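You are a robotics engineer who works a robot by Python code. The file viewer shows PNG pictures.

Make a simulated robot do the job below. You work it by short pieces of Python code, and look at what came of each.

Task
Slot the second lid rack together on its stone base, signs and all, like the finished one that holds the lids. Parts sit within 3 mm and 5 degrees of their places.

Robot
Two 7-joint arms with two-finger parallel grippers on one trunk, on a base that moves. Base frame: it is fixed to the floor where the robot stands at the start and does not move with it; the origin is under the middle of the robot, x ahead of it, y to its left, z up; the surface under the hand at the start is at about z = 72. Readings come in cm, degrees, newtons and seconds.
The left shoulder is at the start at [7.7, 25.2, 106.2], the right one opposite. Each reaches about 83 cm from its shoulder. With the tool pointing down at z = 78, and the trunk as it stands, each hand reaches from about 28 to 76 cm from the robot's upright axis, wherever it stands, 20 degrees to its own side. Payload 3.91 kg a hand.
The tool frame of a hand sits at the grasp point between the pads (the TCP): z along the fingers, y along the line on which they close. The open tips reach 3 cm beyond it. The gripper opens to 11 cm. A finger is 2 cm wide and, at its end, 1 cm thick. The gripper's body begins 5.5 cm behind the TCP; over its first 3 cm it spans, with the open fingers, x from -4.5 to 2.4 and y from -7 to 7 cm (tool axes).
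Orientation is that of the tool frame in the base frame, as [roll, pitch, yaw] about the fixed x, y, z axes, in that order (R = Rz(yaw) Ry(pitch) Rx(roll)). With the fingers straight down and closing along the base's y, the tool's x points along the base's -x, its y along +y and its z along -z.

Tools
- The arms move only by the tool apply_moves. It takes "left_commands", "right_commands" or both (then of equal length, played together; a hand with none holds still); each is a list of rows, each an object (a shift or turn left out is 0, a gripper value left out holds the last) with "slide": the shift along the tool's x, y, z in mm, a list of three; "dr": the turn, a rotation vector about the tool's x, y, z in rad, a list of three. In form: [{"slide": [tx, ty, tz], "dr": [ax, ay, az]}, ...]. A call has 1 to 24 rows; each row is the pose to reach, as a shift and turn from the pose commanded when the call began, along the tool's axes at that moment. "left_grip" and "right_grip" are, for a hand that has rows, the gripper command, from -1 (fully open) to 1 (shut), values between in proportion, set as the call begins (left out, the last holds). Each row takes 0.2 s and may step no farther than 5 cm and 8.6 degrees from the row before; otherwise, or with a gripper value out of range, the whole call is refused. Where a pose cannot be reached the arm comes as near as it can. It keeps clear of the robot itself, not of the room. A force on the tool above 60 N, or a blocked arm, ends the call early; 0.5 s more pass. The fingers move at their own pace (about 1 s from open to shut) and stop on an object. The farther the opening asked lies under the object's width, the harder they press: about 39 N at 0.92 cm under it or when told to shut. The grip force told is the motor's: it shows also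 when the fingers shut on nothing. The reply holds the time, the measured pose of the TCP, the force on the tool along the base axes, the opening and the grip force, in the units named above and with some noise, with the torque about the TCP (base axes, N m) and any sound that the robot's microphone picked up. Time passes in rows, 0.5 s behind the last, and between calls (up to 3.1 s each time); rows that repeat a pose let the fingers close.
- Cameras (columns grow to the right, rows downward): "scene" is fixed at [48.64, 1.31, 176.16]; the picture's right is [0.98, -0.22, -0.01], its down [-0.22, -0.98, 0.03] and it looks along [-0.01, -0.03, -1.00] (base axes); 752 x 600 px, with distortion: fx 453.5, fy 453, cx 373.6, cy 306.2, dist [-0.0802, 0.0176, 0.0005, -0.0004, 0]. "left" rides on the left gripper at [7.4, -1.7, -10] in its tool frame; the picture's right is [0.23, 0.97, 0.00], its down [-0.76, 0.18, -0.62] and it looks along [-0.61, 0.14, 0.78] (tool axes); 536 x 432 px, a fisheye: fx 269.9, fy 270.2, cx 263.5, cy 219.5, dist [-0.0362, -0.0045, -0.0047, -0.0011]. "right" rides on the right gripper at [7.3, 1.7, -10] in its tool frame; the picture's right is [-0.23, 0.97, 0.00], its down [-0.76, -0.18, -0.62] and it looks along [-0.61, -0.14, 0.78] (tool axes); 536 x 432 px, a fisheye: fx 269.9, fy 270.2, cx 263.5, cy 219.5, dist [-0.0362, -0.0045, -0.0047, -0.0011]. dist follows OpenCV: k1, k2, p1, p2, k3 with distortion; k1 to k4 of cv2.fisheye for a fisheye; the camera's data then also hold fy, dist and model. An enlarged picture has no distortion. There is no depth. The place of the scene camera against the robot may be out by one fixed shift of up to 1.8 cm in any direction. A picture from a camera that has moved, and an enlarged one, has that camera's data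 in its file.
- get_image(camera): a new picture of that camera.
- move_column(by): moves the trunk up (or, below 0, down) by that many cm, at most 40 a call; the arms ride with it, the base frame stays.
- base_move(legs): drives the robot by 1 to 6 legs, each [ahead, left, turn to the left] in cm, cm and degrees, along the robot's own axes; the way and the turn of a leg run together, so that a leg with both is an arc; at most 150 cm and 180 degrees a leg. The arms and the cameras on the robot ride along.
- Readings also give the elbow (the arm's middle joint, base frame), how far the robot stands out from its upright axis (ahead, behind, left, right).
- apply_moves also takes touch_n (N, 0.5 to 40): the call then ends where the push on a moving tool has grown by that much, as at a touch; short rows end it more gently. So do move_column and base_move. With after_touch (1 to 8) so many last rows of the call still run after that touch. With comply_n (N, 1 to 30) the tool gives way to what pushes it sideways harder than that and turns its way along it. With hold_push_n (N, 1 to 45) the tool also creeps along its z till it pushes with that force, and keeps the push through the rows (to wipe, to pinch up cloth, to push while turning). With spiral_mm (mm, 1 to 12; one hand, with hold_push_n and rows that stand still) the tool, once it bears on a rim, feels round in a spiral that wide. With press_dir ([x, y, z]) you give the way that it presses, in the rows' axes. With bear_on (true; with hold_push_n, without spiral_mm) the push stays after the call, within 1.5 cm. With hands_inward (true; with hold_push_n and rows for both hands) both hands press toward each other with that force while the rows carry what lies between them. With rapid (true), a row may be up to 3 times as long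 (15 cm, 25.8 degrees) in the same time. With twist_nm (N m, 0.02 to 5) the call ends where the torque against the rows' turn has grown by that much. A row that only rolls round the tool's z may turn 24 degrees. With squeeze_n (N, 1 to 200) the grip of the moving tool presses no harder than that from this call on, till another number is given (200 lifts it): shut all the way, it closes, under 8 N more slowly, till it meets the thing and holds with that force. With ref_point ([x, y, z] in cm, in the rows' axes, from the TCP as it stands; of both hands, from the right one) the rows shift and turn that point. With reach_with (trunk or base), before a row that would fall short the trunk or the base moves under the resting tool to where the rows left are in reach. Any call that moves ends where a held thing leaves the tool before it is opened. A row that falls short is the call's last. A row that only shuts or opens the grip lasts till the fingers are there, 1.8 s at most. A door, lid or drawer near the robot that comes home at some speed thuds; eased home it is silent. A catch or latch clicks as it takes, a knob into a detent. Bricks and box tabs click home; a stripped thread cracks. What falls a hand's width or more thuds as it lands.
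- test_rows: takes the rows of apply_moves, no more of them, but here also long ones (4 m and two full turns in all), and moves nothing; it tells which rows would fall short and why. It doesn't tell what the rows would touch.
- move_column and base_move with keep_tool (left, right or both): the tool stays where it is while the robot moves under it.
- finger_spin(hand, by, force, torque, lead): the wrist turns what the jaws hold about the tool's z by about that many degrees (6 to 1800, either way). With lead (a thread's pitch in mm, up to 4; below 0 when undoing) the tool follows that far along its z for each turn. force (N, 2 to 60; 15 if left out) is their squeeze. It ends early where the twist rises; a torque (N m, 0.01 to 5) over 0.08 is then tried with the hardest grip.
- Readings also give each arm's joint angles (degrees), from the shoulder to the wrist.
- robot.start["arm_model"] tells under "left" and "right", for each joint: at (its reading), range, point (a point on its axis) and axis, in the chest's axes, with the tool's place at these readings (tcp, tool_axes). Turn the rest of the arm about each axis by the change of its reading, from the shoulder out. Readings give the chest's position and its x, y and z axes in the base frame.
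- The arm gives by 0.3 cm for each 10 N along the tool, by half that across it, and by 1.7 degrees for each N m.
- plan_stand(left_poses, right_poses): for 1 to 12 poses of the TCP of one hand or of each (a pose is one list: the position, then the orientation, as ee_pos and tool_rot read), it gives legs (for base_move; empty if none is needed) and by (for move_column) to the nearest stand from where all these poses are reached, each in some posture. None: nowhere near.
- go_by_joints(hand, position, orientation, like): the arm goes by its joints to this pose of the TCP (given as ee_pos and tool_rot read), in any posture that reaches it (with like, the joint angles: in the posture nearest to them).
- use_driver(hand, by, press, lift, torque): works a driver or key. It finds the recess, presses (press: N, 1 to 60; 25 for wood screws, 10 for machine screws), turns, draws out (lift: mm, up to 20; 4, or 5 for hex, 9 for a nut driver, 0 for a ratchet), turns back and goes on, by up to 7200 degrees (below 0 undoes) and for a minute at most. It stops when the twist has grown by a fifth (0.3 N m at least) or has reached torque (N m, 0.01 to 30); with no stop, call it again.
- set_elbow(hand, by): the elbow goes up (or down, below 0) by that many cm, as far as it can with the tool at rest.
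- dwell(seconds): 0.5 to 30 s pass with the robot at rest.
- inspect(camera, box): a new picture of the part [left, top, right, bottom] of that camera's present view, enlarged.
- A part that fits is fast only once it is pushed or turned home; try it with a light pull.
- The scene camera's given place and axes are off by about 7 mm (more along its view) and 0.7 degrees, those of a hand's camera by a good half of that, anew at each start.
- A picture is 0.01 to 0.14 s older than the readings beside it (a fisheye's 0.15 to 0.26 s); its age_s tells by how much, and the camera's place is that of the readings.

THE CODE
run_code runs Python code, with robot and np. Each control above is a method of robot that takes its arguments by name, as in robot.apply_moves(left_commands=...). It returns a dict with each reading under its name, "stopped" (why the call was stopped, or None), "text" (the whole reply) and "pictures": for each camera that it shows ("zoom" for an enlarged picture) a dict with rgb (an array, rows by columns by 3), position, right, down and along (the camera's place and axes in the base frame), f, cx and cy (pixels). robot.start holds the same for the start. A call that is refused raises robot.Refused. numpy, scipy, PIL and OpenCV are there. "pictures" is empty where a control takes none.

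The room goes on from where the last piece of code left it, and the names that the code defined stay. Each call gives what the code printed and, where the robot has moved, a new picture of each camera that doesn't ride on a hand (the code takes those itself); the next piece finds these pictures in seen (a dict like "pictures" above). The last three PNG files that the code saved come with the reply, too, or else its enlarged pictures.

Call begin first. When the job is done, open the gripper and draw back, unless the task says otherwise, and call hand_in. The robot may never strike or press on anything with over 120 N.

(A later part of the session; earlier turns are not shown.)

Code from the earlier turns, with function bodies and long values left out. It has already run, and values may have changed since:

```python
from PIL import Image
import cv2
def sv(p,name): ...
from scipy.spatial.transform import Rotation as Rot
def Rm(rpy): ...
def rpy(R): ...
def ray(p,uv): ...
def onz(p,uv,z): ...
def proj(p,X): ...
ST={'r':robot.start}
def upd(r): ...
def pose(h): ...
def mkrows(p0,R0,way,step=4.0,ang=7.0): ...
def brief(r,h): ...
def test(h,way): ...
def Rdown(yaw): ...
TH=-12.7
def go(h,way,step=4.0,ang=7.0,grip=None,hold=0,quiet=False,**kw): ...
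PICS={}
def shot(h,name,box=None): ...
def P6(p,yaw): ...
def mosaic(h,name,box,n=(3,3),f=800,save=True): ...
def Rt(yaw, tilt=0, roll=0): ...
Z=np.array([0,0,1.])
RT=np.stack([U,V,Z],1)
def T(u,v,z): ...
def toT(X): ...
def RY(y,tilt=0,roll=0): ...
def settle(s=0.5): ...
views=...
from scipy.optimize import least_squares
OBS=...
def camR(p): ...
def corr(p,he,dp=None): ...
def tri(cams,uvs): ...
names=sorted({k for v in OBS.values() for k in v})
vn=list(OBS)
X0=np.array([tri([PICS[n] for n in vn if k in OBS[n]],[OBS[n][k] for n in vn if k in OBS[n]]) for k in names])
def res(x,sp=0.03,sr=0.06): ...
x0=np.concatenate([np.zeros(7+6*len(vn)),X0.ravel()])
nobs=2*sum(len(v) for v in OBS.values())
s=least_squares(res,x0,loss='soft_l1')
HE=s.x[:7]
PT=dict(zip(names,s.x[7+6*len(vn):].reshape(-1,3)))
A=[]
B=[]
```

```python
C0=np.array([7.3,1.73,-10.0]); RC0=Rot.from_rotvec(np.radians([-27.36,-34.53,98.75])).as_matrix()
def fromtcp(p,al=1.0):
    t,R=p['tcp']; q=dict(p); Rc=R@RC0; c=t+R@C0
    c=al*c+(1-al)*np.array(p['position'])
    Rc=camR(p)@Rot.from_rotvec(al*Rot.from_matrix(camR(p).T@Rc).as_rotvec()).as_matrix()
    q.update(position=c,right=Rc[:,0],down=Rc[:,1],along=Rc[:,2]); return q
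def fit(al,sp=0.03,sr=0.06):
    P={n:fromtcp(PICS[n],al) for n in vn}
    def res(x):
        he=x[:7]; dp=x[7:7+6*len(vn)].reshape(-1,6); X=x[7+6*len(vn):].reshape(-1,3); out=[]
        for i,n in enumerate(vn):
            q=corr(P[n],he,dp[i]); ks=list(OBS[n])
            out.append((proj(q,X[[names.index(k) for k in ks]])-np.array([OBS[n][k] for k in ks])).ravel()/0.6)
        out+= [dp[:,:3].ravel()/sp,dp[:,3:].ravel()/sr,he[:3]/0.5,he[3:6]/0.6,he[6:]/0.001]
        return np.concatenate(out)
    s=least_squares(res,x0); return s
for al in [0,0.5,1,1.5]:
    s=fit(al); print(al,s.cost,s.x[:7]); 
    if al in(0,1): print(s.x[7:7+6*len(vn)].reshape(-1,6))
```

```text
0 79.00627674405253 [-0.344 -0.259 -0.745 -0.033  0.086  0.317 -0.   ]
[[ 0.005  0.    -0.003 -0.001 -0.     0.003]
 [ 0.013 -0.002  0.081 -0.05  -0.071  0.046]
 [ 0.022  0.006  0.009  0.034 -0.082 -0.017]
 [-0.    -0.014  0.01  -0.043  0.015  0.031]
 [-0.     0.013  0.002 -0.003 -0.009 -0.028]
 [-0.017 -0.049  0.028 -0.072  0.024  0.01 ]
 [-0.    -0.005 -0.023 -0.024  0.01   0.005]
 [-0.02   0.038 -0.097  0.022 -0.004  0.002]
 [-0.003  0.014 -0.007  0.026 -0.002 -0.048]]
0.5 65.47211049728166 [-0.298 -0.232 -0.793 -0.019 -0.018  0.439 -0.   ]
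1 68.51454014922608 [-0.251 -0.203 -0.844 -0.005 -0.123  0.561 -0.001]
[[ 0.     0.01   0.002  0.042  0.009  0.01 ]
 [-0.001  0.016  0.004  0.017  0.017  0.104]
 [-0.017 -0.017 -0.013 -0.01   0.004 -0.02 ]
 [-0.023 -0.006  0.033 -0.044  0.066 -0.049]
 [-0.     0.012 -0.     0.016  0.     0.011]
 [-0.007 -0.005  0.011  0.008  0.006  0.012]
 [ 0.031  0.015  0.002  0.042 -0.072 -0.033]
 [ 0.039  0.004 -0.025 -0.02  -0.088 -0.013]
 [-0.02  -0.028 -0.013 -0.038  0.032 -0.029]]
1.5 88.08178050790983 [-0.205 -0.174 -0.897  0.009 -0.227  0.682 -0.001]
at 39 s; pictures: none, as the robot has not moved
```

```python
AL=0.7; s=fit(AL,0.04,0.08); HE=s.x[:7].copy(); HE[6]=0; print(HE)
DP=dict(zip(vn,s.x[7:7+6*len(vn)].reshape(-1,6))); PT=dict(zip(names,s.x[7+6*len(vn):].reshape(-1,3)))
def cam(n): 
    p=PICS[n] if isinstance(n,str) else n
    return corr(fromtcp(p,AL),HE,DP.get(n) if isinstance(n,str) else None)
def tr(label,**o):
    cs=[cam(n) for n in o]; X=tri(cs,list(o.values())); e=[np.linalg.norm(proj(c,X)[0]-uv) for c,uv in zip(cs,o.values())]
    print(label,toT(X),np.round(e,1)); return X
for k in names: print(k,toT(PT[k]))
tr('A tall -v',c7=(749,314),c1=(370,585),c9=(1195,614)); tr('A tall +v',c7=(750,333),c1=(383,589),c9=(1178,619))
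tr('A low -v',c7=(318,392),c1=(507,814),c9=(1104,94)); tr('A low +v',c7=(326,410),c1=(517,812),c9=(1087,101))
tr('B low -v',c7=(746,426),c1=(498,522),c9=(1015,616)); tr('B low +v',c7=(748,440),c1=(510,520),c9=(1002,619))
tr('B tall -v',c7=(354,590),c1=(581,851),c9=(963,154)); tr('B tall +v',c7=(359,602),c1=(591,850),c9=(945,161))
tr('C tall -v',c7=(802,745),c4=(572,908),c9=(784,758)); tr('C tall +v',c7=(802,753),c4=(575,900),c9=(772,761))
tr('C low -v',c7=(469,740),c4=(912,852),c9=(666,324)); tr('C low +v',c7=(472,749),c4=(912,843),c9=(651,329))
tr('Lo near -v',c7=(914,531),c4=(483,952),c5=(205,551),c9=(929,785)); tr('Lo near +v',c7=(915,543),c4=(482,943),c5=(218,550),c9=(919,787))
tr('Lo far -v',c7=(303,680),c4=(1028,941)); tr('Lo far +v',c7=(308,690),c4=(1029,933))
tr('Hi near -v',c6=(974,125),c9=(723,884),c5=(425,557),c4=(424,794)); tr('Hi near +v',c6=(975,150),c9=(712,886),c5=(439,557),c4=(423,783))
tr('Hi far -v',c6=(57,407),c9=(422,181),c1=(872,891)); tr('Hi far +v',c6=(68,427),c9=(409,189),c1=(882,890))
```

```text
[-0.273 -0.233 -0.783 -0.006 -0.07   0.495  0.   ]
Bfl [ 8.046 28.828 73.93 ]
Bfr [ 6.999  3.395 73.934]
Bnl [-6.273 29.424 73.999]
Bnr [-7.379  4.005 73.898]
Gfl [ 6.069 28.173 73.95 ]
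Gfr [ 5.096  4.193 73.961]
Gnl [-4.388 28.616 73.975]
Gnr [-5.395  4.634 73.951]
Sfl [13.508  1.18  73.868]
Sfr [ 13.398 -19.218  74.028]
Snl [-12.56    1.182  73.97 ]
Snr [-12.601 -19.13   73.953]
g1f [ 12.834 -17.625  74.066]
g1n [-12.024 -17.548  73.999]
g2f [ 12.893 -13.322  73.94 ]
g2n [-12.019 -13.268  74.   ]
g4f [12.918 -4.738 74.025]
g4n [-11.995  -4.682  74.014]
A tall -v [ -6.247 -17.749  82.157] [1.1 0.1 1.1]
A tall +v [ -6.139 -17.301  82.325] [4.6 2.9 1.6]
A low -v [  7.094 -17.82   77.316] [1.3 0.8 1.3]
A low +v [  7.114 -17.324  77.335] [1.5 0.7 2.8]
B low -v [ -6.24  -13.474  77.271] [0.9 0.6 0.5]
B low +v [ -6.215 -13.008  77.231] [0.2 0.9 1.2]
B tall -v [  7.077 -13.525  82.186] [0.7 0.6 1.1]
B tall +v [  7.138 -13.095  82.158] [0.8 0.4 0.5]
C tall -v [-6.236 -4.839 83.749] [0.5 0.5 0.9]
C tall +v [-6.156 -4.476 83.803] [1.2 2.1 1.3]
C low -v [ 7.096 -4.93  78.942] [0.5 1.5 2.1]
C low +v [ 7.115 -4.488 79.009] [0.3 0.4 0.4]
Lo near -v [-11.431  -9.173  78.786] [0.4 0.1 0.5 0.6]
Lo near +v [-11.463  -8.741  78.735] [0.9 0.8 1.3 0.8]
Lo far -v [12.359 -9.213 78.764] [0.5 0.5]
Lo far +v [12.34  -8.796 78.845] [0.1 0.1]
Hi near -v [-11.437  -0.616  82.583] [0.1 0.9 0.4 0.9]
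Hi near +v [-11.436  -0.172  82.585] [1.8 1.8 1.1 1. ]
Hi far -v [12.326 -0.661 82.613] [0.6 0.5 0.6]
Hi far +v [12.356 -0.205 82.61 ] [1.3 0.9 0.4]
at 39 s; pictures: none, as the robot has not moved
```

```python
r=go('right',[(T(-1,8,98),RY(135)),(T(-3,14,90),RY(90)),(T(-4,16,83),RY(90))],hold=2); r=settle()
def zoomat(h,name,X,half=25,P=None):
    p=robot.get_image(camera=h)['pictures'][h]; p=dict(p); p['tcp']=pose(h)
    q=cam(p) if h=='right' else p
    uv=proj(q,X)[0]
    return shot(h,name,[max(0,uv[0]-half),max(0,uv[1]-half),min(535,uv[0]+half),min(431,uv[1]+half)])
p=mosaic('right','d1',[120,30,420,260],n=(3,3))
zoomat('right','d1a',PT['Gnl'],30);
```

```text
right t 43.0 pos [48.22, 17.83, 82.92] rot [179.9, 0.1, -102.7] F [-0.8, -0.5, 0.0] M [-0.02, 0.04, -0.01] w 11.0 g 0.1 stop: None
at 44 s; pictures: scene, d1.png, d1a.png
```

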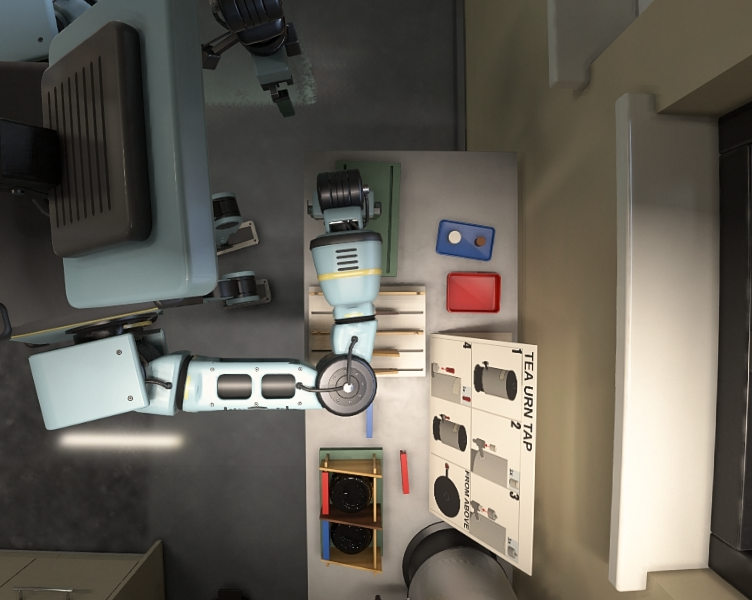

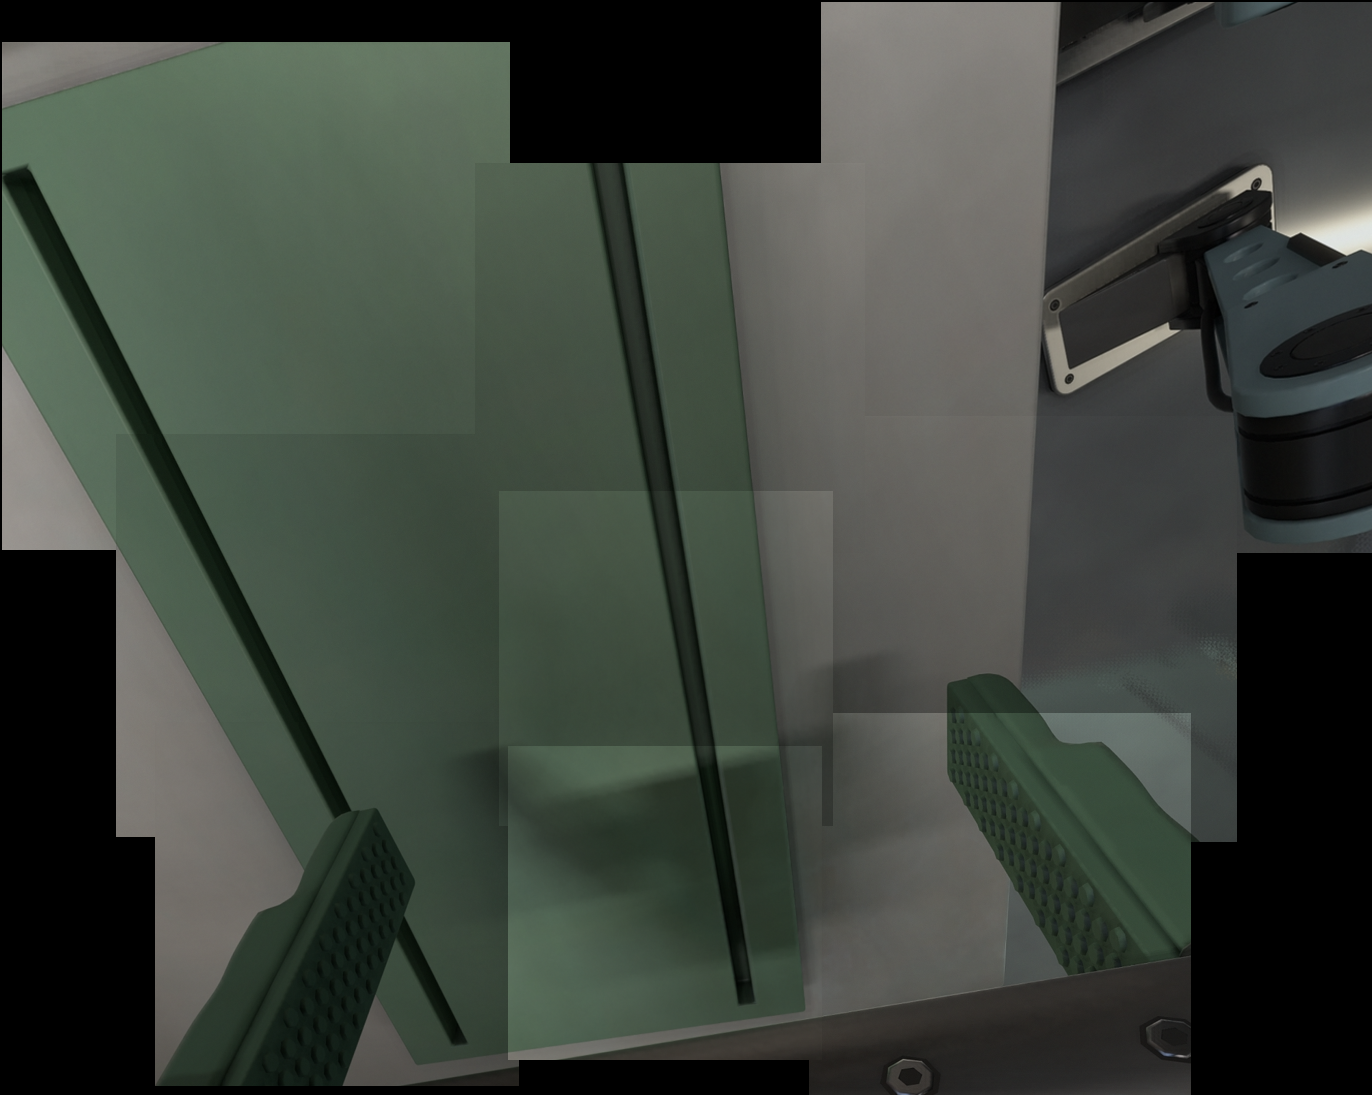

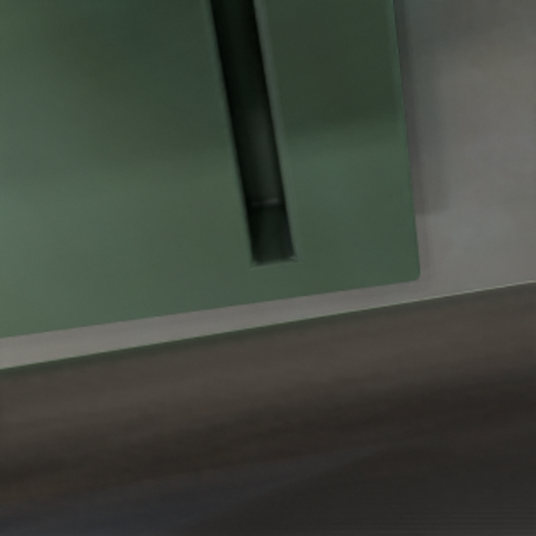

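```python
print(r['right_joint angles'],r['right_elbow'])
def ortho(n,c,e1,e2,w,h,s=0.01,gain=1.0,grid=0.5,q=None):
    # plane view centred on c, image right=e1, image up=e2; s cm/px
    q=q or cam(n); W,H=int(w/s),int(h/s)
    a=(np.arange(W)-W/2)*s; b=-(np.arange(H)-H/2)*s
    X=np.array(c)+a[None,:,None]*e1+b[:,None,None]*e2
    uv=proj(q,X.reshape(-1,3)).reshape(H,W,2).astype(np.float32)
    im=cv2.remap(q['rgb'],uv[...,0],uv[...,1],cv2.INTER_CUBIC)
    im=np.clip(im.astype(float)*gain,0,255).astype(np.uint8)
    if grid:
        for k in np.arange(-int(w/2/0.1),int(w/2/0.1)+1):
            x=int(round(W/2+k*0.1/s)); L=14 if k%10==0 else 9 if k%5==0 else 4
            cv2.line(im,(x,0),(x,L),(255,255,0) if k else (255,0,0),1); cv2.line(im,(x,H-1),(x,H-1-L),(255,255,0) if k else (255,0,0),1)
        for k in np.arange(-int(h/2/0.1),int(h/2/0.1)+1):
            y=int(round(H/2-k*0.1/s)); L=14 if k%10==0 else 9 if k%5==0 else 4
            cv2.line(im,(0,y),(L,y),(255,255,0) if k else (255,0,0),1); cv2.line(im,(W-1,y),(W-1-L,y),(255,255,0) if k else (255,0,0),1)
    return im
def savei(im,name): Image.fromarray(im).save(name+'.png')
Bv=(PT['Gnl']-PT['Gnr']+PT['Gfl']-PT['Gfr']); Bv[2]=0; Bv/=np.linalg.norm(Bv); Bu=np.cross(Bv,Z)
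BC=(PT['Gnl']+PT['Gnr']+PT['Gfl']+PT['Gfr'])/4; print(toT(BC),np.degrees(np.arctan2(Bu[1],Bu[0]))-TH)
zoomat('right','d1b',PT['Gnr'],30); zoomat('right','d1c',(PT['Gnr']+PT['Gnl'])/2,30);
im=np.hstack([ortho('d1b',PT['Gnr'],Bu,Bv,4,4,gain=1.8),ortho('d1c',(PT['Gnr']+PT['Gnl'])/2,Bu,Bv,4,4,gain=1.8),ortho('d1a',PT['Gnl'],Bu,Bv,4,4,gain=1.8)])
savei(im,'o1')
```

```text
[110.5, 21.3, -89.4, 104.9, 80.0, -89.3, 6.3] [42.17, -12.51, 102.71]
[ 0.346 16.404 73.959] -2.3645814139885033
at 44 s; pictures: d1b.png, d1c.png, o1.png
```

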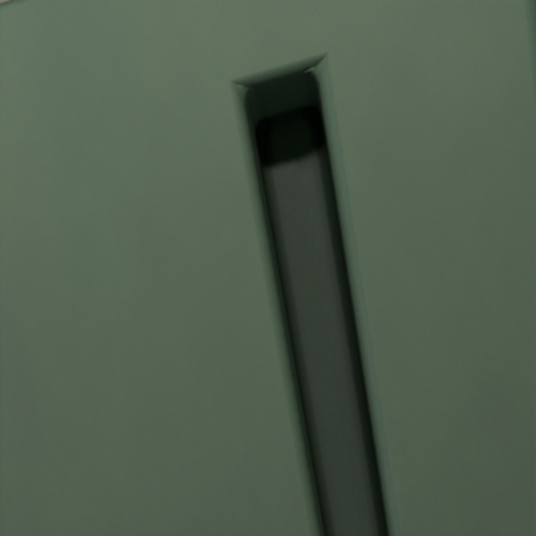

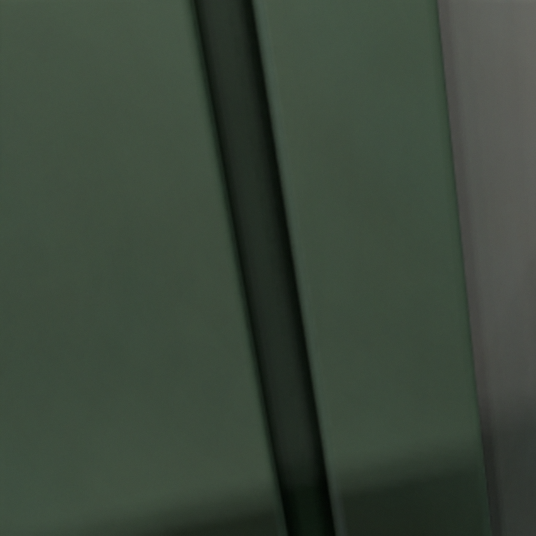

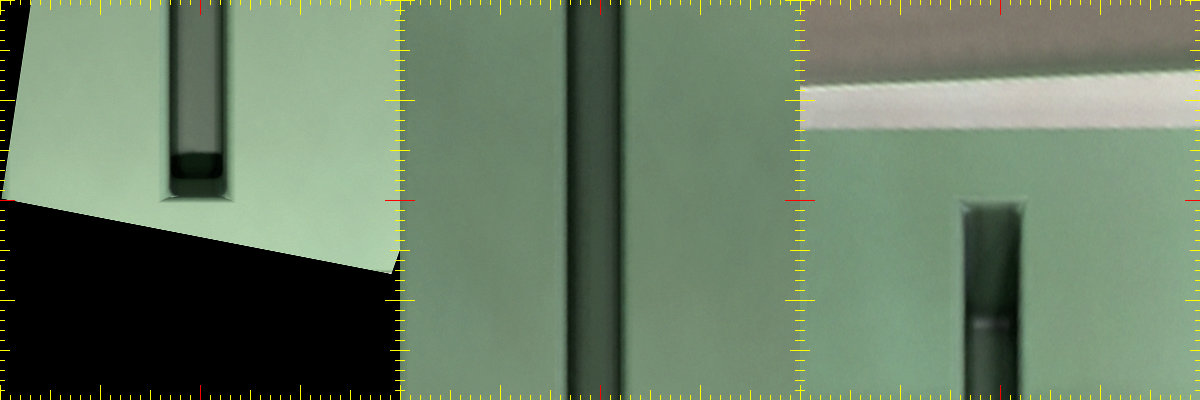

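```python
r=go('right',[(T(-4,16,94),RY(90)),(T(0.45,-0.41,94),RY(0))],hold=2,grip=1); r=settle(1); brief(r,'right'); print(r['right_joint angles'],r['right_elbow'])
p=mosaic('right','e1',[190,60,340,260],n=(2,3),f=1200,save=False)
def draw(n,segs,name,col=(255,0,255),crop=None,scale=1,gain=1.0):
    q=cam(n); im=np.clip(q['rgb'].astype(float)*gain,0,255).astype(np.uint8).copy()
    for sg in segs:
        c=sg[2] if len(sg)>2 else col
        uv=proj(q,np.array(sg[:2])); 
        cv2.line(im,tuple(int(round(x*16)) for x in uv[0]),tuple(int(round(x*16)) for x in uv[1]),c,1,cv2.LINE_AA,4)
    if crop: im=im[crop[1]:crop[3],crop[0]:crop[2]]
    if scale!=1: im=cv2.resize(im,None,fx=scale,fy=scale,interpolation=cv2.INTER_CUBIC)
    savei(im,name)
t,R=pose('right'); W=lambda *a: t+R@np.array(a,float)
segs=[(W(1,0,3),W(1,0,-3)),(W(1,-1,3),W(1,1,3)),(W(1,-1,0),W(1,1,0)),(W(-1,-1,3),W(-1,1,3)),(T(-11.44,-0.62,82.6),T(12.34,-0.66,82.6),(0,255,0)),(T(-11.44,-0.17,82.6),T(12.34,-0.2,82.6),(0,255,0))]
draw('e1',segs,'o1',gain=1.3)
```

```text
right t 47.3 pos [49.03, 0.79, 94.2] rot [180.0, 0.1, 167.2] F [-1.3, 0.6, 0.6] M [0.03, -0.02, 0.02] w 0.0 g 29.3 stop: None
right t 48.3 pos [49.03, 0.8, 94.21] rot [-179.9, 0.1, 167.3] F [-0.2, 0.0, -0.1] M [-0.02, -0.05, 0.04] w 0.0 g 30.6 stop: None
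[120.0, 48.6, -80.1, 116.0, 93.4, -98.6, 80.3] [34.49, -26.01, 108.5]
at 48 s; pictures: scene, o1.png
```

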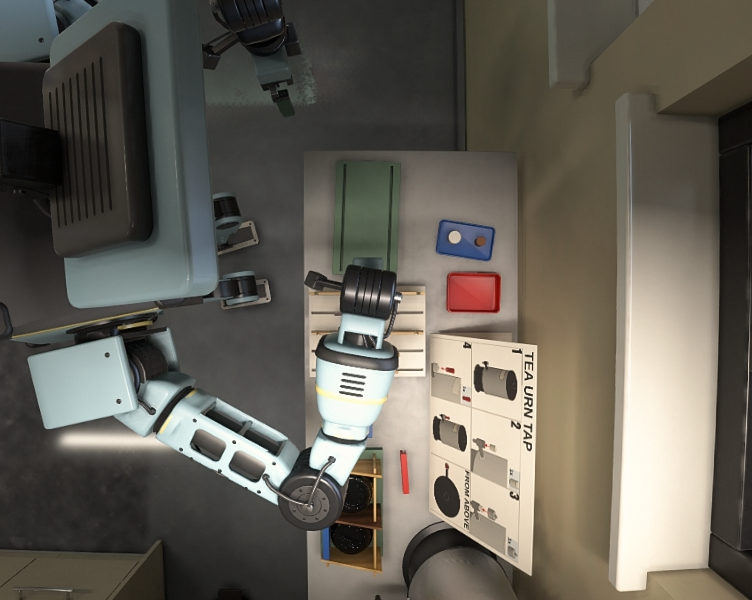

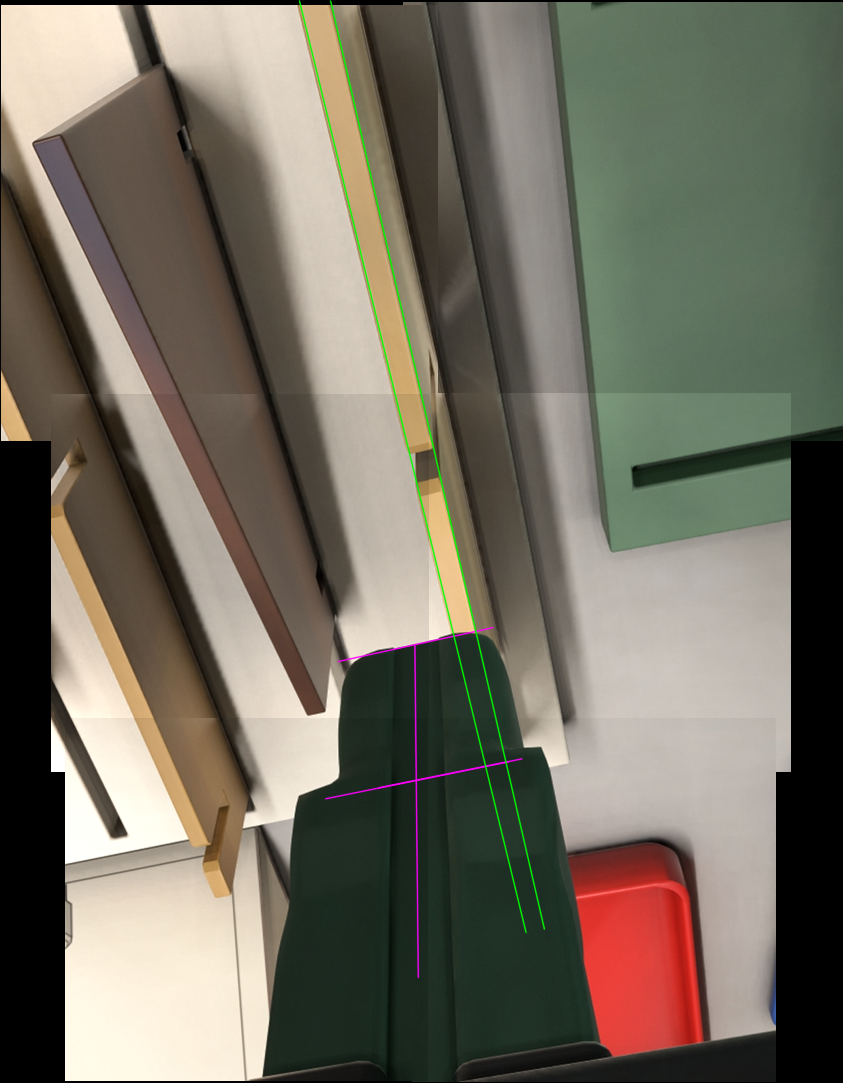

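```python
def G(w): return 1-2*w/11
def err(h,p,R):
    t,Rr=pose(h); return (t-p)@RT, np.degrees(Rot.from_matrix(Rr@R.T).as_rotvec())@RT
def fine(h,p,R,n=4,tol=0.03,tola=0.1,**kw):
    for i in range(n):
        e,a=err(h,p,R)
        if np.abs(e).max()<tol and np.abs(a).max()<tola: break
        r=go(h,(p,R),hold=2,quiet=True,**kw)
        if r['stopped']: break
    e,a=err(h,p,R); print('fine',i,'err',e,a,'F',np.array(ST['r'].get(h+'_mean force',ST['r'][h+'_contact_force']))@RT)
def force(h='right',s=0.6):
    r=settle(s); F=np.array(r[h+'_mean force'])@RT; M=np.array(r[h+'_moment'])@RT
    print('pos',toT(r[h+'_ee_pos']),'rot',np.degrees(Rot.from_matrix(pose(h)[1]@RY(0).T).as_rotvec())@RT,'F',F,'M',M,'w',r[h+'_gripper_width'],'g',r[h+'_grasp_force']); return F,M
r=go('right',(T(0.45,-0.41,87.5),RY(-0.09)),hold=3,grip=G(2.6))
fine('right',T(0.45,-0.41,87.5),RY(-0.09))
r=go('right',(T(0.45,-0.41,81.8),RY(-0.09)),step=1,hold=2,touch_n=4)
fine('right',T(0.45,-0.41,81.8),RY(-0.09)); force()
p=mosaic('right','e2',[170,10,340,260],n=(2,3),f=1000,save=False)
t,R=pose('right'); W=lambda *a: t+R@np.array(a,float)
segs=[(W(12,0,-0.8),W(0,0,-0.8)),(T(-11.44,-0.62,82.6),T(12.34,-0.66,82.6),(0,255,0)),(T(-11.44,-0.17,82.6),T(12.34,-0.2,82.6),(0,255,0))]
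draw('e2',segs,'o1',gain=1.1)
```

```text
right t 49.3 pos [48.81, 0.88, 87.46] rot [-179.9, 0.1, 167.3] F [0.1, -0.1, -0.2] M [0.01, 0.01, 0.02] w 2.64 g 0.1 stop: None
fine 3 err [-0.015 -0.066 -0.11 ] [-0.   -0.2  -0.01] F [-0.281  0.019  0.07 ]
right t 55.0 pos [48.93, 0.76, 81.89] rot [180.0, 0.2, 167.2] F [0.6, 0.2, 0.0] M [-0.02, -0.01, -0.01] w 2.64 g 0.0 stop: None
fine 3 err [-0.006 -0.013 -0.01 ] [-0.   -0.1   0.09] F [ 0.062 -0.14   0.   ]
pos [ 0.444 -0.423 81.79 ] rot [-0.  -0.1  0. ] F [-0.077  0.116 -0.38 ] M [0.029 0.007 0.01 ] w 2.64 g 0.0
at 58 s; pictures: scene, o1.png
```

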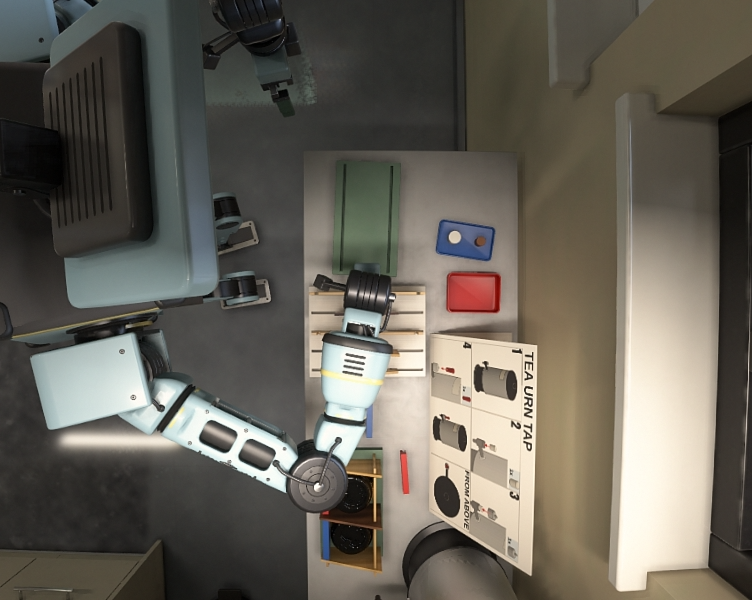

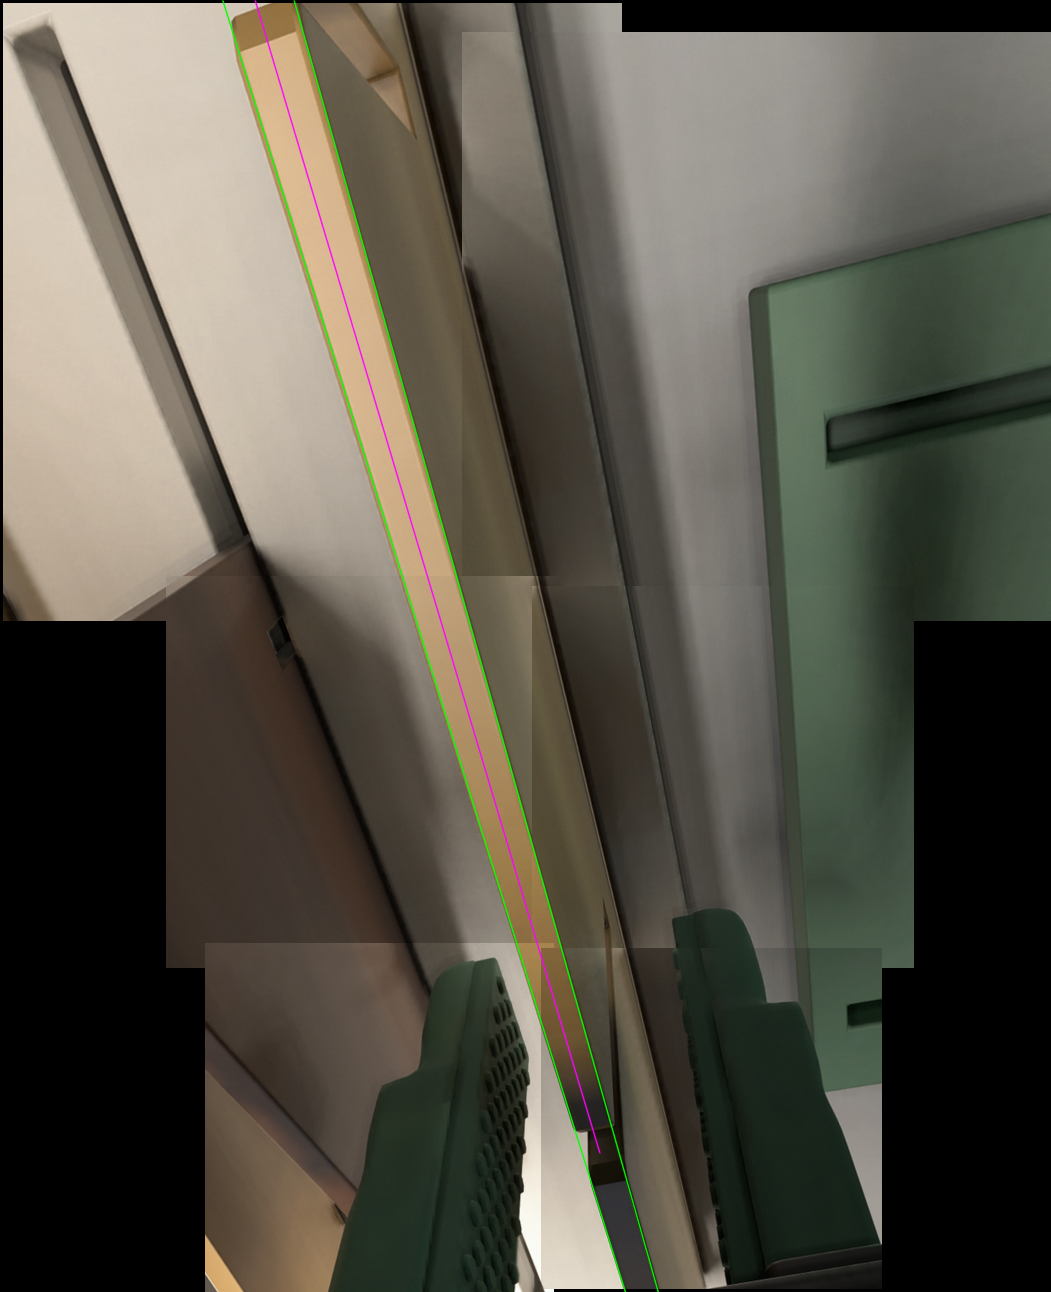

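```python
def grip(h,g,n=6,**kw):
    r=upd(robot.apply_moves(**{h+'_commands':[{'slide':[0,0,0],'dr':[0,0,0]}]*n,h+'_grip':g},**kw)); brief(r,h)
    for l in r['text'].split('\n'):
        if 'sound' in l or 'heard' in l: print(l)
    return r
r=grip('right',G(1.0),3); r=grip('right',1); force(); GP={'Hi':pose('right')}; print(r['text'])
```

```text
right t 59.4 pos [49.0, 0.8, 81.79] rot [-180.0, -0.3, 167.3] F [0.1, -0.5, 0.4] M [-0.01, -0.01, -0.01] w 0.99 g 0.0 stop: None
right t 61.0 pos [49.0, 0.79, 81.79] rot [-179.9, -0.3, 167.3] F [0.5, 0.2, -0.7] M [0.03, -0.01, -0.01] w 0.48 g 38.5 stop: None
pos [ 0.466 -0.428 81.79 ] rot [-0.1  0.3  0. ] F [-0.382 -0.353  0.05 ] M [ 0.036 -0.023 -0.01 ] w 0.48 g 39.4
time_s: 61.0
left_ee_pos: [42.83, 38.98, 103.27]
left_tool_rot: [180.0, 0.0, -180.0]
left_contact_force: [-0.4, 1.3, 0.3]
left_mean force: [0.04, 0.09, 0.06]
left_moment: [0.03, 0.03, 0.05]
left_gripper_width: 11.01
left_grasp_force: 0.0
left_joint angles: [119.1, 39.4, -60.7, 122.2, -75.3, 114.3, -94.3]
left_elbow: [38.05, 66.27, 109.3]
right_ee_pos: [49.0, 0.79, 81.79]
right_tool_rot: [-179.9, -0.3, 167.3]
right_contact_force: [0.5, 0.2, -0.7]
right_mean force: [-0.11, -0.03, -0.03]
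right_moment: [0.03, -0.01, -0.01]
right_gripper_width: 0.48
right_grasp_force: 38.5
right_joint angles: [108.8, 48.6, -88.7, 114.7, 79.8, -86.4, 79.1]
right_elbow: [34.27, -26.0, 103.3]
right joints allow a turn about the tool's z of: [90.0, -250.0]
trunk travel left (down, up): [-34.8, 16.6]
robot x, y, heading: [2.99, 22.02, 0.2]
stands out: [51.0, 30.7, 51.8, 54.6]
chest position: [8.7, 22.01, 109.35]
chest axes: [[0.8579, 0.0001, -0.5137], [-0.0002, 1.0, 0.0], [0.5137, 0.0001, 0.8579]]
at 62 s; pictures: scene
```

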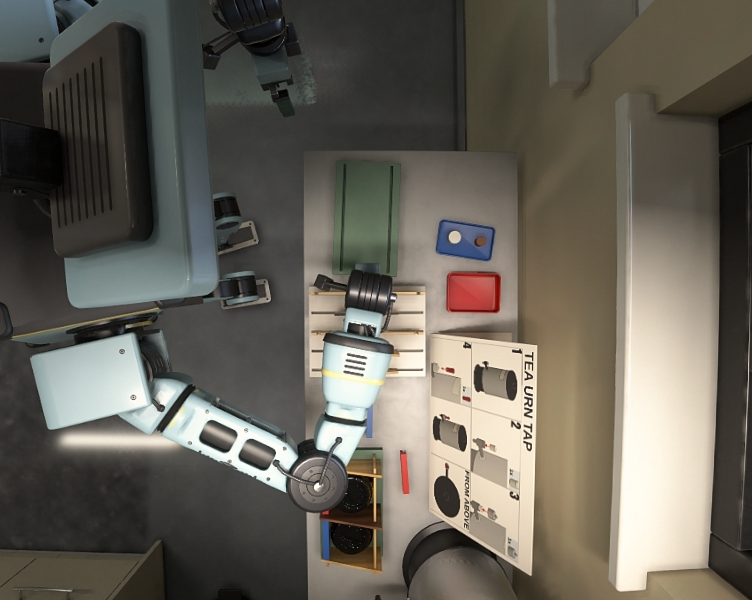

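```python
t,R=pose('right')
r=go('right',(t+[0,0,2.0],R),step=0.4,hold=1,touch_n=8); force()
r=go('right',(t+[0,0,14.0],R),step=2.5,hold=1); force()
p=shot('right','f0')
```

```text
right t 63.0 pos [48.96, 0.69, 83.78] rot [-180.0, -0.3, 167.3] F [0.3, 0.0, -0.2] M [-0.01, 0.03, -0.02] w 0.48 g 39.9 stop: None
pos [ 0.456 -0.523 83.76 ] rot [-0.   0.3  0. ] F [-0.324  0.029 -0.33 ] M [ 0.012 -0.008 -0.03 ] w 0.48 g 39.2
right t 65.2 pos [48.93, 0.87, 94.13] rot [-180.0, -0.3, 167.3] F [-0.1, -0.4, -0.7] M [0.04, 0.0, 0.01] w 0.0 g 30.7 stop: stopped in row 6 (right hand): the held thing left the tool; the commanded pose is now the measured one
pos [ 0.348 -0.362 94.13 ] rot [-0.   0.3  0. ] F [ 0.291 -0.201 -0.21 ] M [0.   0.   0.02] w 0.0 g 30.4
at 66 s; pictures: scene, f0.png
```

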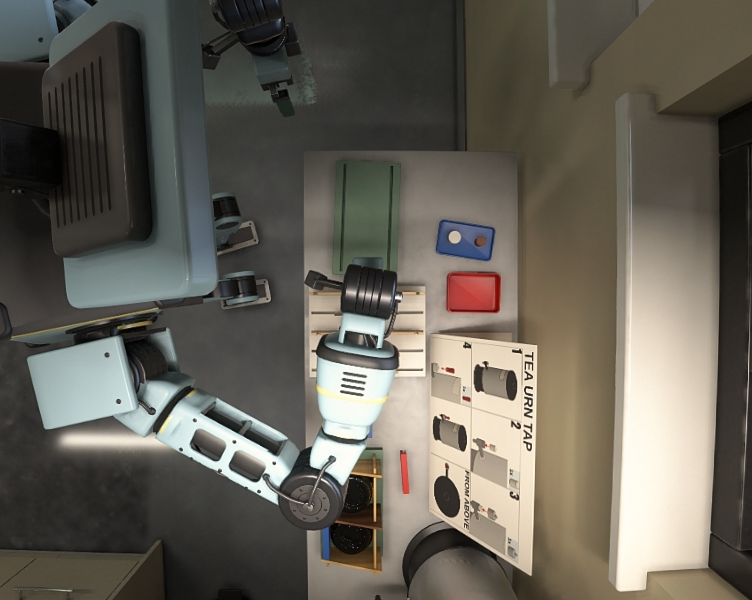

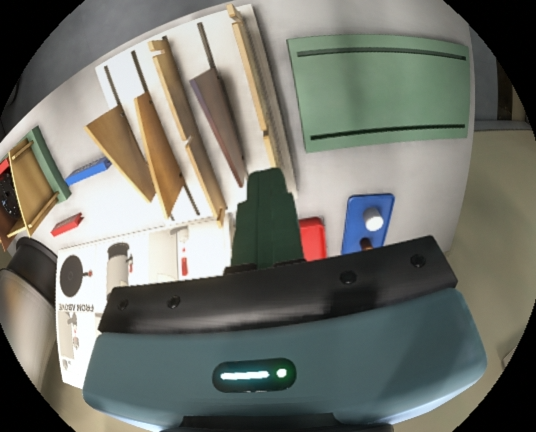

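```python
print(r['text'])
p=mosaic('right','f1',[130,0,380,260],n=(3,3),f=900,save=False)
segs=[(T(-11.44,-0.62,82.6),T(12.34,-0.66,82.6),(0,255,0)),(T(-11.44,-0.17,82.6),T(12.34,-0.2,82.6),(0,255,0)),(T(-11.44,-0.17,82.6),T(-11.44,-0.62,82.6),(0,255,0)),(PT['Snl'],PT['Sfl']),(PT['Snl'],PT['Snr'])]
draw('f1',segs,'o1',gain=1.1)
```

```text
time_s: 65.2
left_ee_pos: [42.84, 38.97, 103.26]
left_tool_rot: [180.0, 0.0, -180.0]
left_contact_force: [-0.4, 0.7, -0.3]
left_moment: [0.01, -0.03, -0.01]
left_gripper_width: 11.01
left_grasp_force: 0.0
left_joint angles: [118.9, 39.5, -60.8, 122.3, -75.5, 114.3, -94.4]
left_elbow: [37.9, 66.36, 108.97]
right_ee_pos: [48.93, 0.87, 94.13]
right_tool_rot: [-180.0, -0.3, 167.3]
right_contact_force: [-0.1, -0.4, -0.7]
right_moment: [0.04, 0.0, 0.01]
right_gripper_width: 0.0
right_grasp_force: 30.7
right_joint angles: [119.8, 48.5, -80.3, 115.8, 93.6, -98.4, 80.3]
right_elbow: [34.84, -26.12, 108.29]
right joints allow a turn about the tool's z of: [90.0, -250.0]
trunk travel left (down, up): [-34.8, 16.6]
robot x, y, heading: [2.99, 22.02, 0.2]
stands out: [50.9, 30.7, 51.8, 55.0]
chest position: [8.65, 22.18, 109.46]
chest axes: [[0.8584, 0.0002, -0.5129], [-0.0001, 1.0, 0.0001], [0.5129, 0.0, 0.8584]]
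stopped in row 6 (right hand): the held thing left the tool; the commanded pose is now the measured one
at 66 s; pictures: o1.png
```

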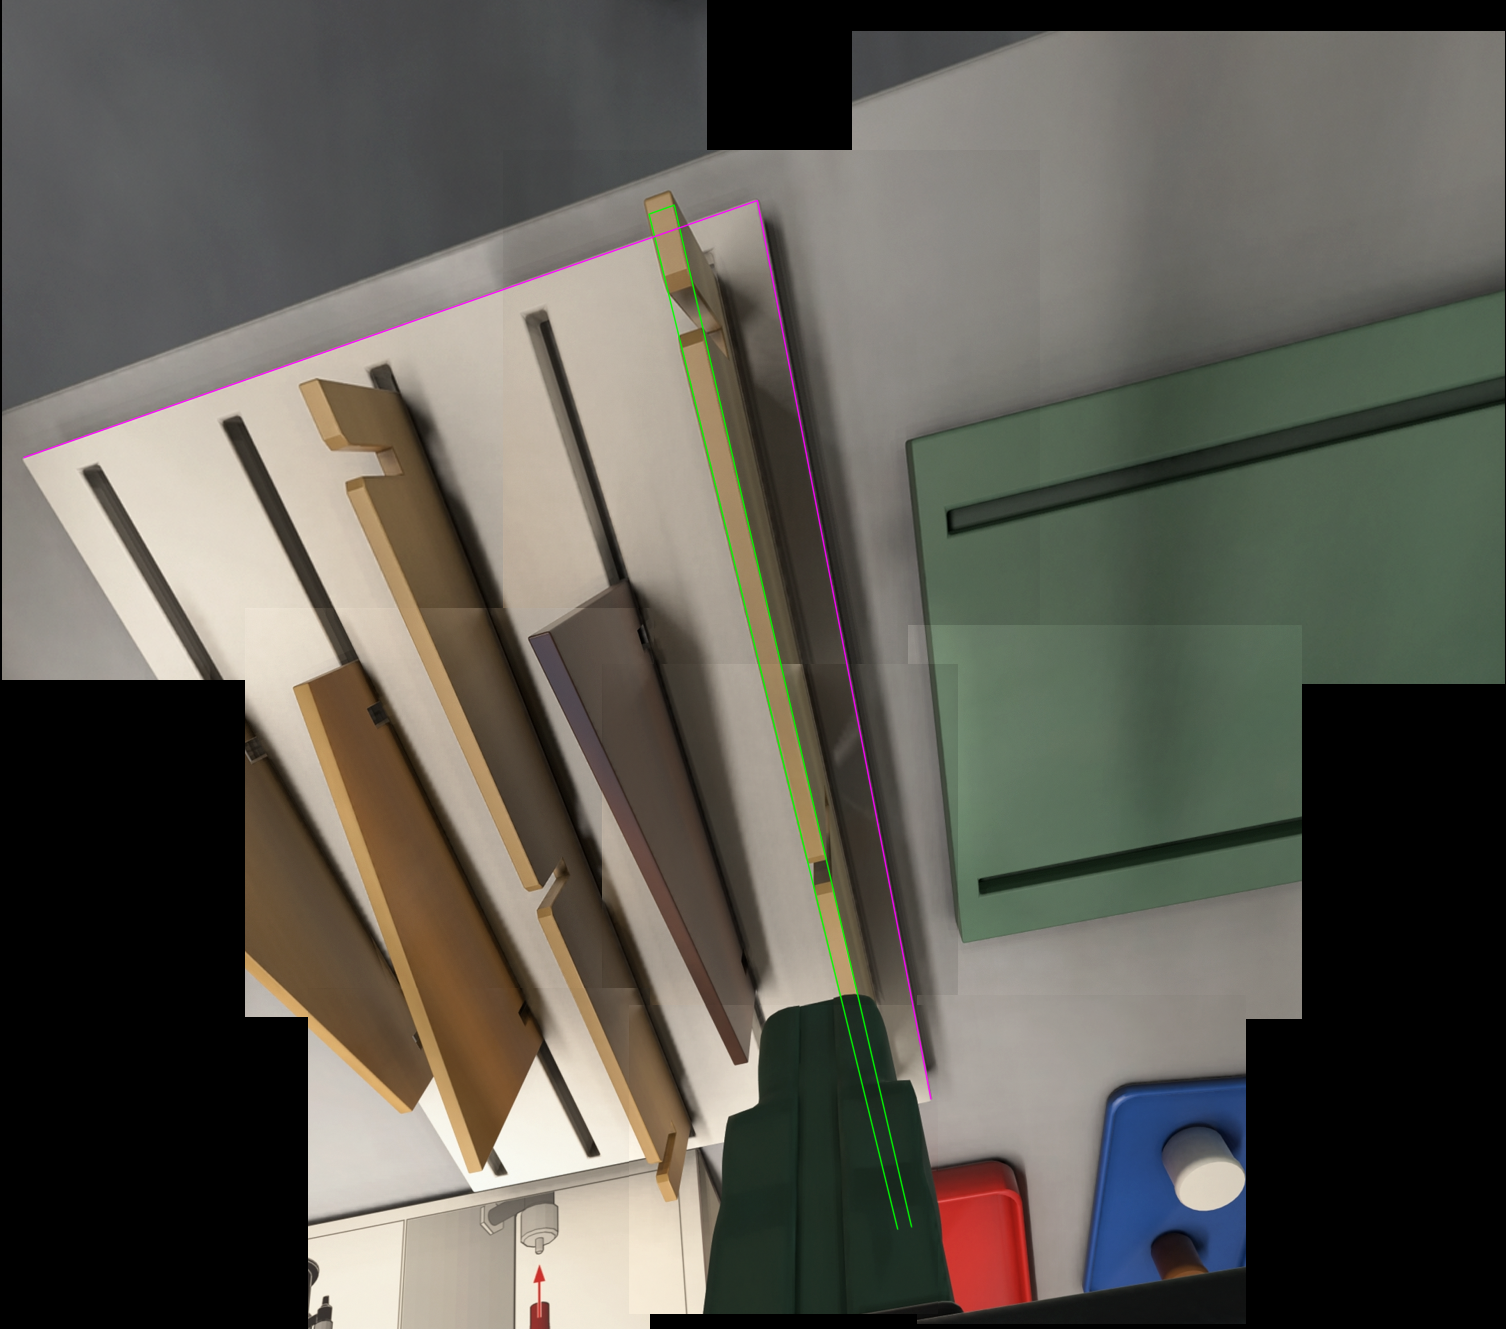

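```python
r=go('right',(T(-1.55,-0.42,87.5),RY(0)),hold=3,grip=G(2.6))
fine('right',T(-1.55,-0.42,87.5),RY(0),n=1)
r=go('right',(T(-1.55,-0.42,81.3),RY(0)),step=1,hold=2,touch_n=4)
fine('right',T(-1.55,-0.42,81.3),RY(0),n=2)
r=grip('right',G(1.0),3); r=grip('right',1); force(); GP['Hi']=pose('right')
BOX=[150,0,330,200]
p=shot('right','g0',BOX)
t,R=pose('right')
r=go('right',(t+[0,0,0.6],R),step=0.2,hold=1,touch_n=8); force()
p=shot('right','g1',BOX)
force(s=4)
p=shot('right','g2',BOX)
savei(np.hstack([PICS[n]['rgb'] for n in ['g0','g1','g2']]),'o1')
import os
for n in ['g0','g1','g2']: os.remove(n+'.png')
```

```text
right t 66.9 pos [47.14, 1.37, 87.44] rot [-179.8, 0.0, 167.3] F [-1.2, 0.1, 0.1] M [0.03, -0.02, 0.03] w 2.6 g 0.1 stop: None
fine 0 err [-0.106 -0.056  0.01 ] [-0.2 -0.   0. ] F [ 0.448 -0.032  0.02 ]
right t 70.7 pos [47.02, 1.15, 81.34] rot [179.5, 0.0, 167.2] F [0.4, 0.0, -0.1] M [-0.02, 0.01, -0.02] w 2.6 g 0.1 stop: None
fine 1 err [ 0.105 -0.172 -0.23 ] [-0.1  0.  -0.1] F [ 0.047  0.246 -0.35 ]
right t 73.1 pos [47.09, 1.05, 81.07] rot [-179.9, 0.0, 167.2] F [-0.1, -0.1, -0.3] M [-0.04, -0.01, 0.03] w 0.98 g 0.0 stop: None
right t 74.7 pos [47.1, 1.07, 81.07] rot [-180.0, 0.0, 167.2] F [0.4, 1.5, 0.3] M [0.04, 0.0, 0.04] w 0.43 g 39.3 stop: None
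pos [-1.45  -0.573 81.07 ] rot [-0.   0.  -0.1] F [ 0.216  0.633 -0.07 ] M [0.047 0.021 0.04 ] w 0.43 g 38.6
right t 76.3 pos [47.11, 1.11, 81.87] rot [-180.0, -0.1, 167.2] F [0.3, 0.3, -0.2] M [-0.01, 0.0, -0.02] w 0.43 g 38.7 stop: None
pos [-1.449 -0.531 81.85 ] rot [-0.1  0.1 -0.1] F [ 0.017  0.199 -0.7  ] M [0.008 0.012 0.   ] w 0.43 g 38.8
pos [-1.449 -0.531 81.85 ] rot [-0.1  0.1 -0.1] F [-0.041  0.134 -0.88 ] M [0.027 0.016 0.05 ] w 0.43 g 39.3
at 81 s; pictures: scene, o1.png
```

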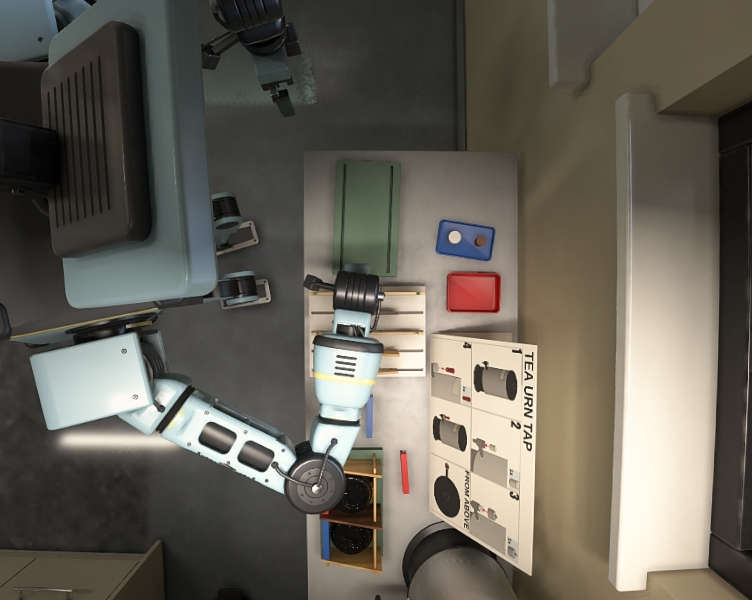

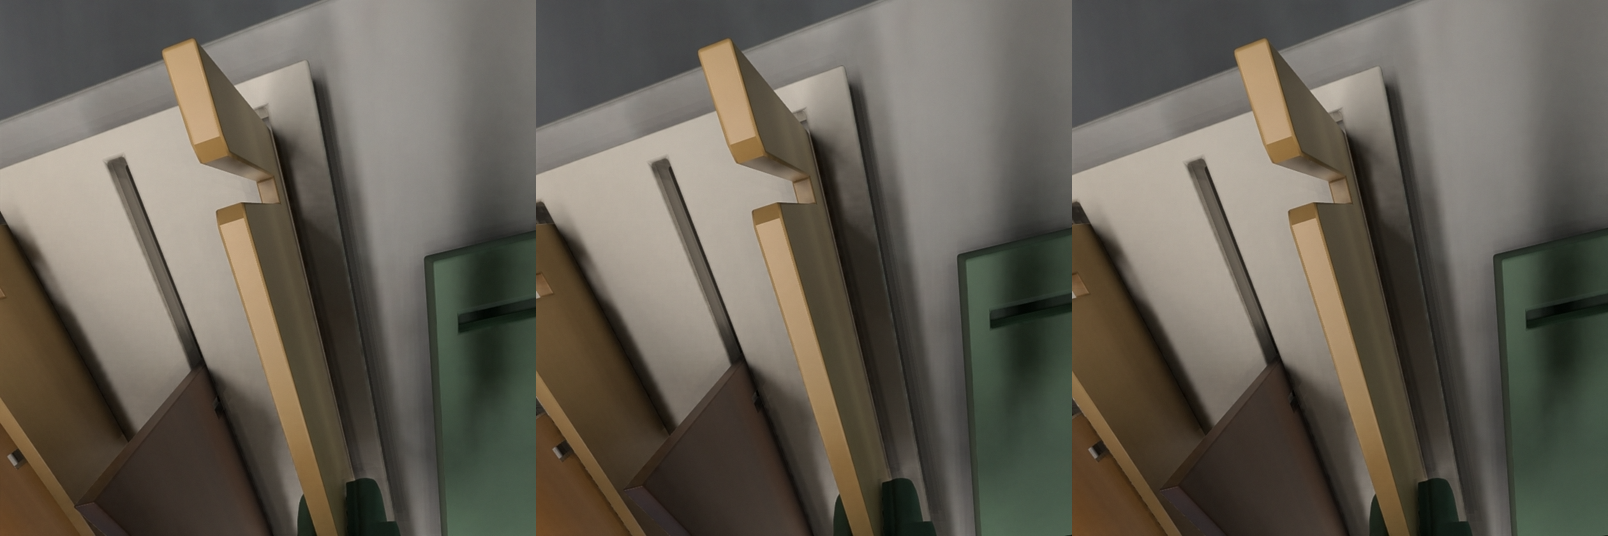

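```python
def rel(h,d,rv=(0,0,0),n=None,step=1.0,hold=1,quiet=False,**kw):
    # shift d and turn rv (deg) in table axes, from the commanded pose
    t,R=pose(h); d=RT@np.array(d,float); rv=RT@np.radians(np.array(rv,float))
    n=n or max(1,int(np.ceil(max(np.linalg.norm(d)/step,np.degrees(np.linalg.norm(rv))/7))))
    rows=[{'slide':[float(x) for x in R.T@d*10*i/n],'dr':[float(x) for x in R.T@rv*i/n]} for i in range(1,n+1)]
    r=upd(robot.apply_moves(**{h+'_commands':rows+[rows[-1]]*hold},**kw))
    if not quiet or r['stopped']: print('  ->',toT(r[h+'_ee_pos']),'F',np.array(r[h+'_contact_force'])@RT,'w',r[h+'_gripper_width'],r['stopped'])
    for l in r['text'].split('\n'):
        if 'sound' in l or 'heard' in l: print(l)
    return r
rel('right',(0,0,2),step=0.4); force()
r=rel('right',(0,0,11.5),step=1.0); force()
p=shot('right','g3',BOX)
```

```text
-> [-1.485 -0.55  83.67 ] F [ 0.554 -0.183 -0.4  ] w 0.43 None
pos [-1.473 -0.558 83.64 ] rot [-0.1  0.1 -0.1] F [-0.284 -0.105 -1.14 ] M [0. 0. 0.] w 0.43 g 38.8
  -> [-1.521 -0.527 95.31 ] F [-0.044  0.195 -0.8  ] w 0.43 None
pos [-1.514 -0.515 95.29 ] rot [-0.1  0.1 -0.1] F [ 0.066  0.025 -0.63 ] M [-0.026  0.025 -0.01 ] w 0.43 g 39.1
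at 86 s; pictures: scene, g3.png
```

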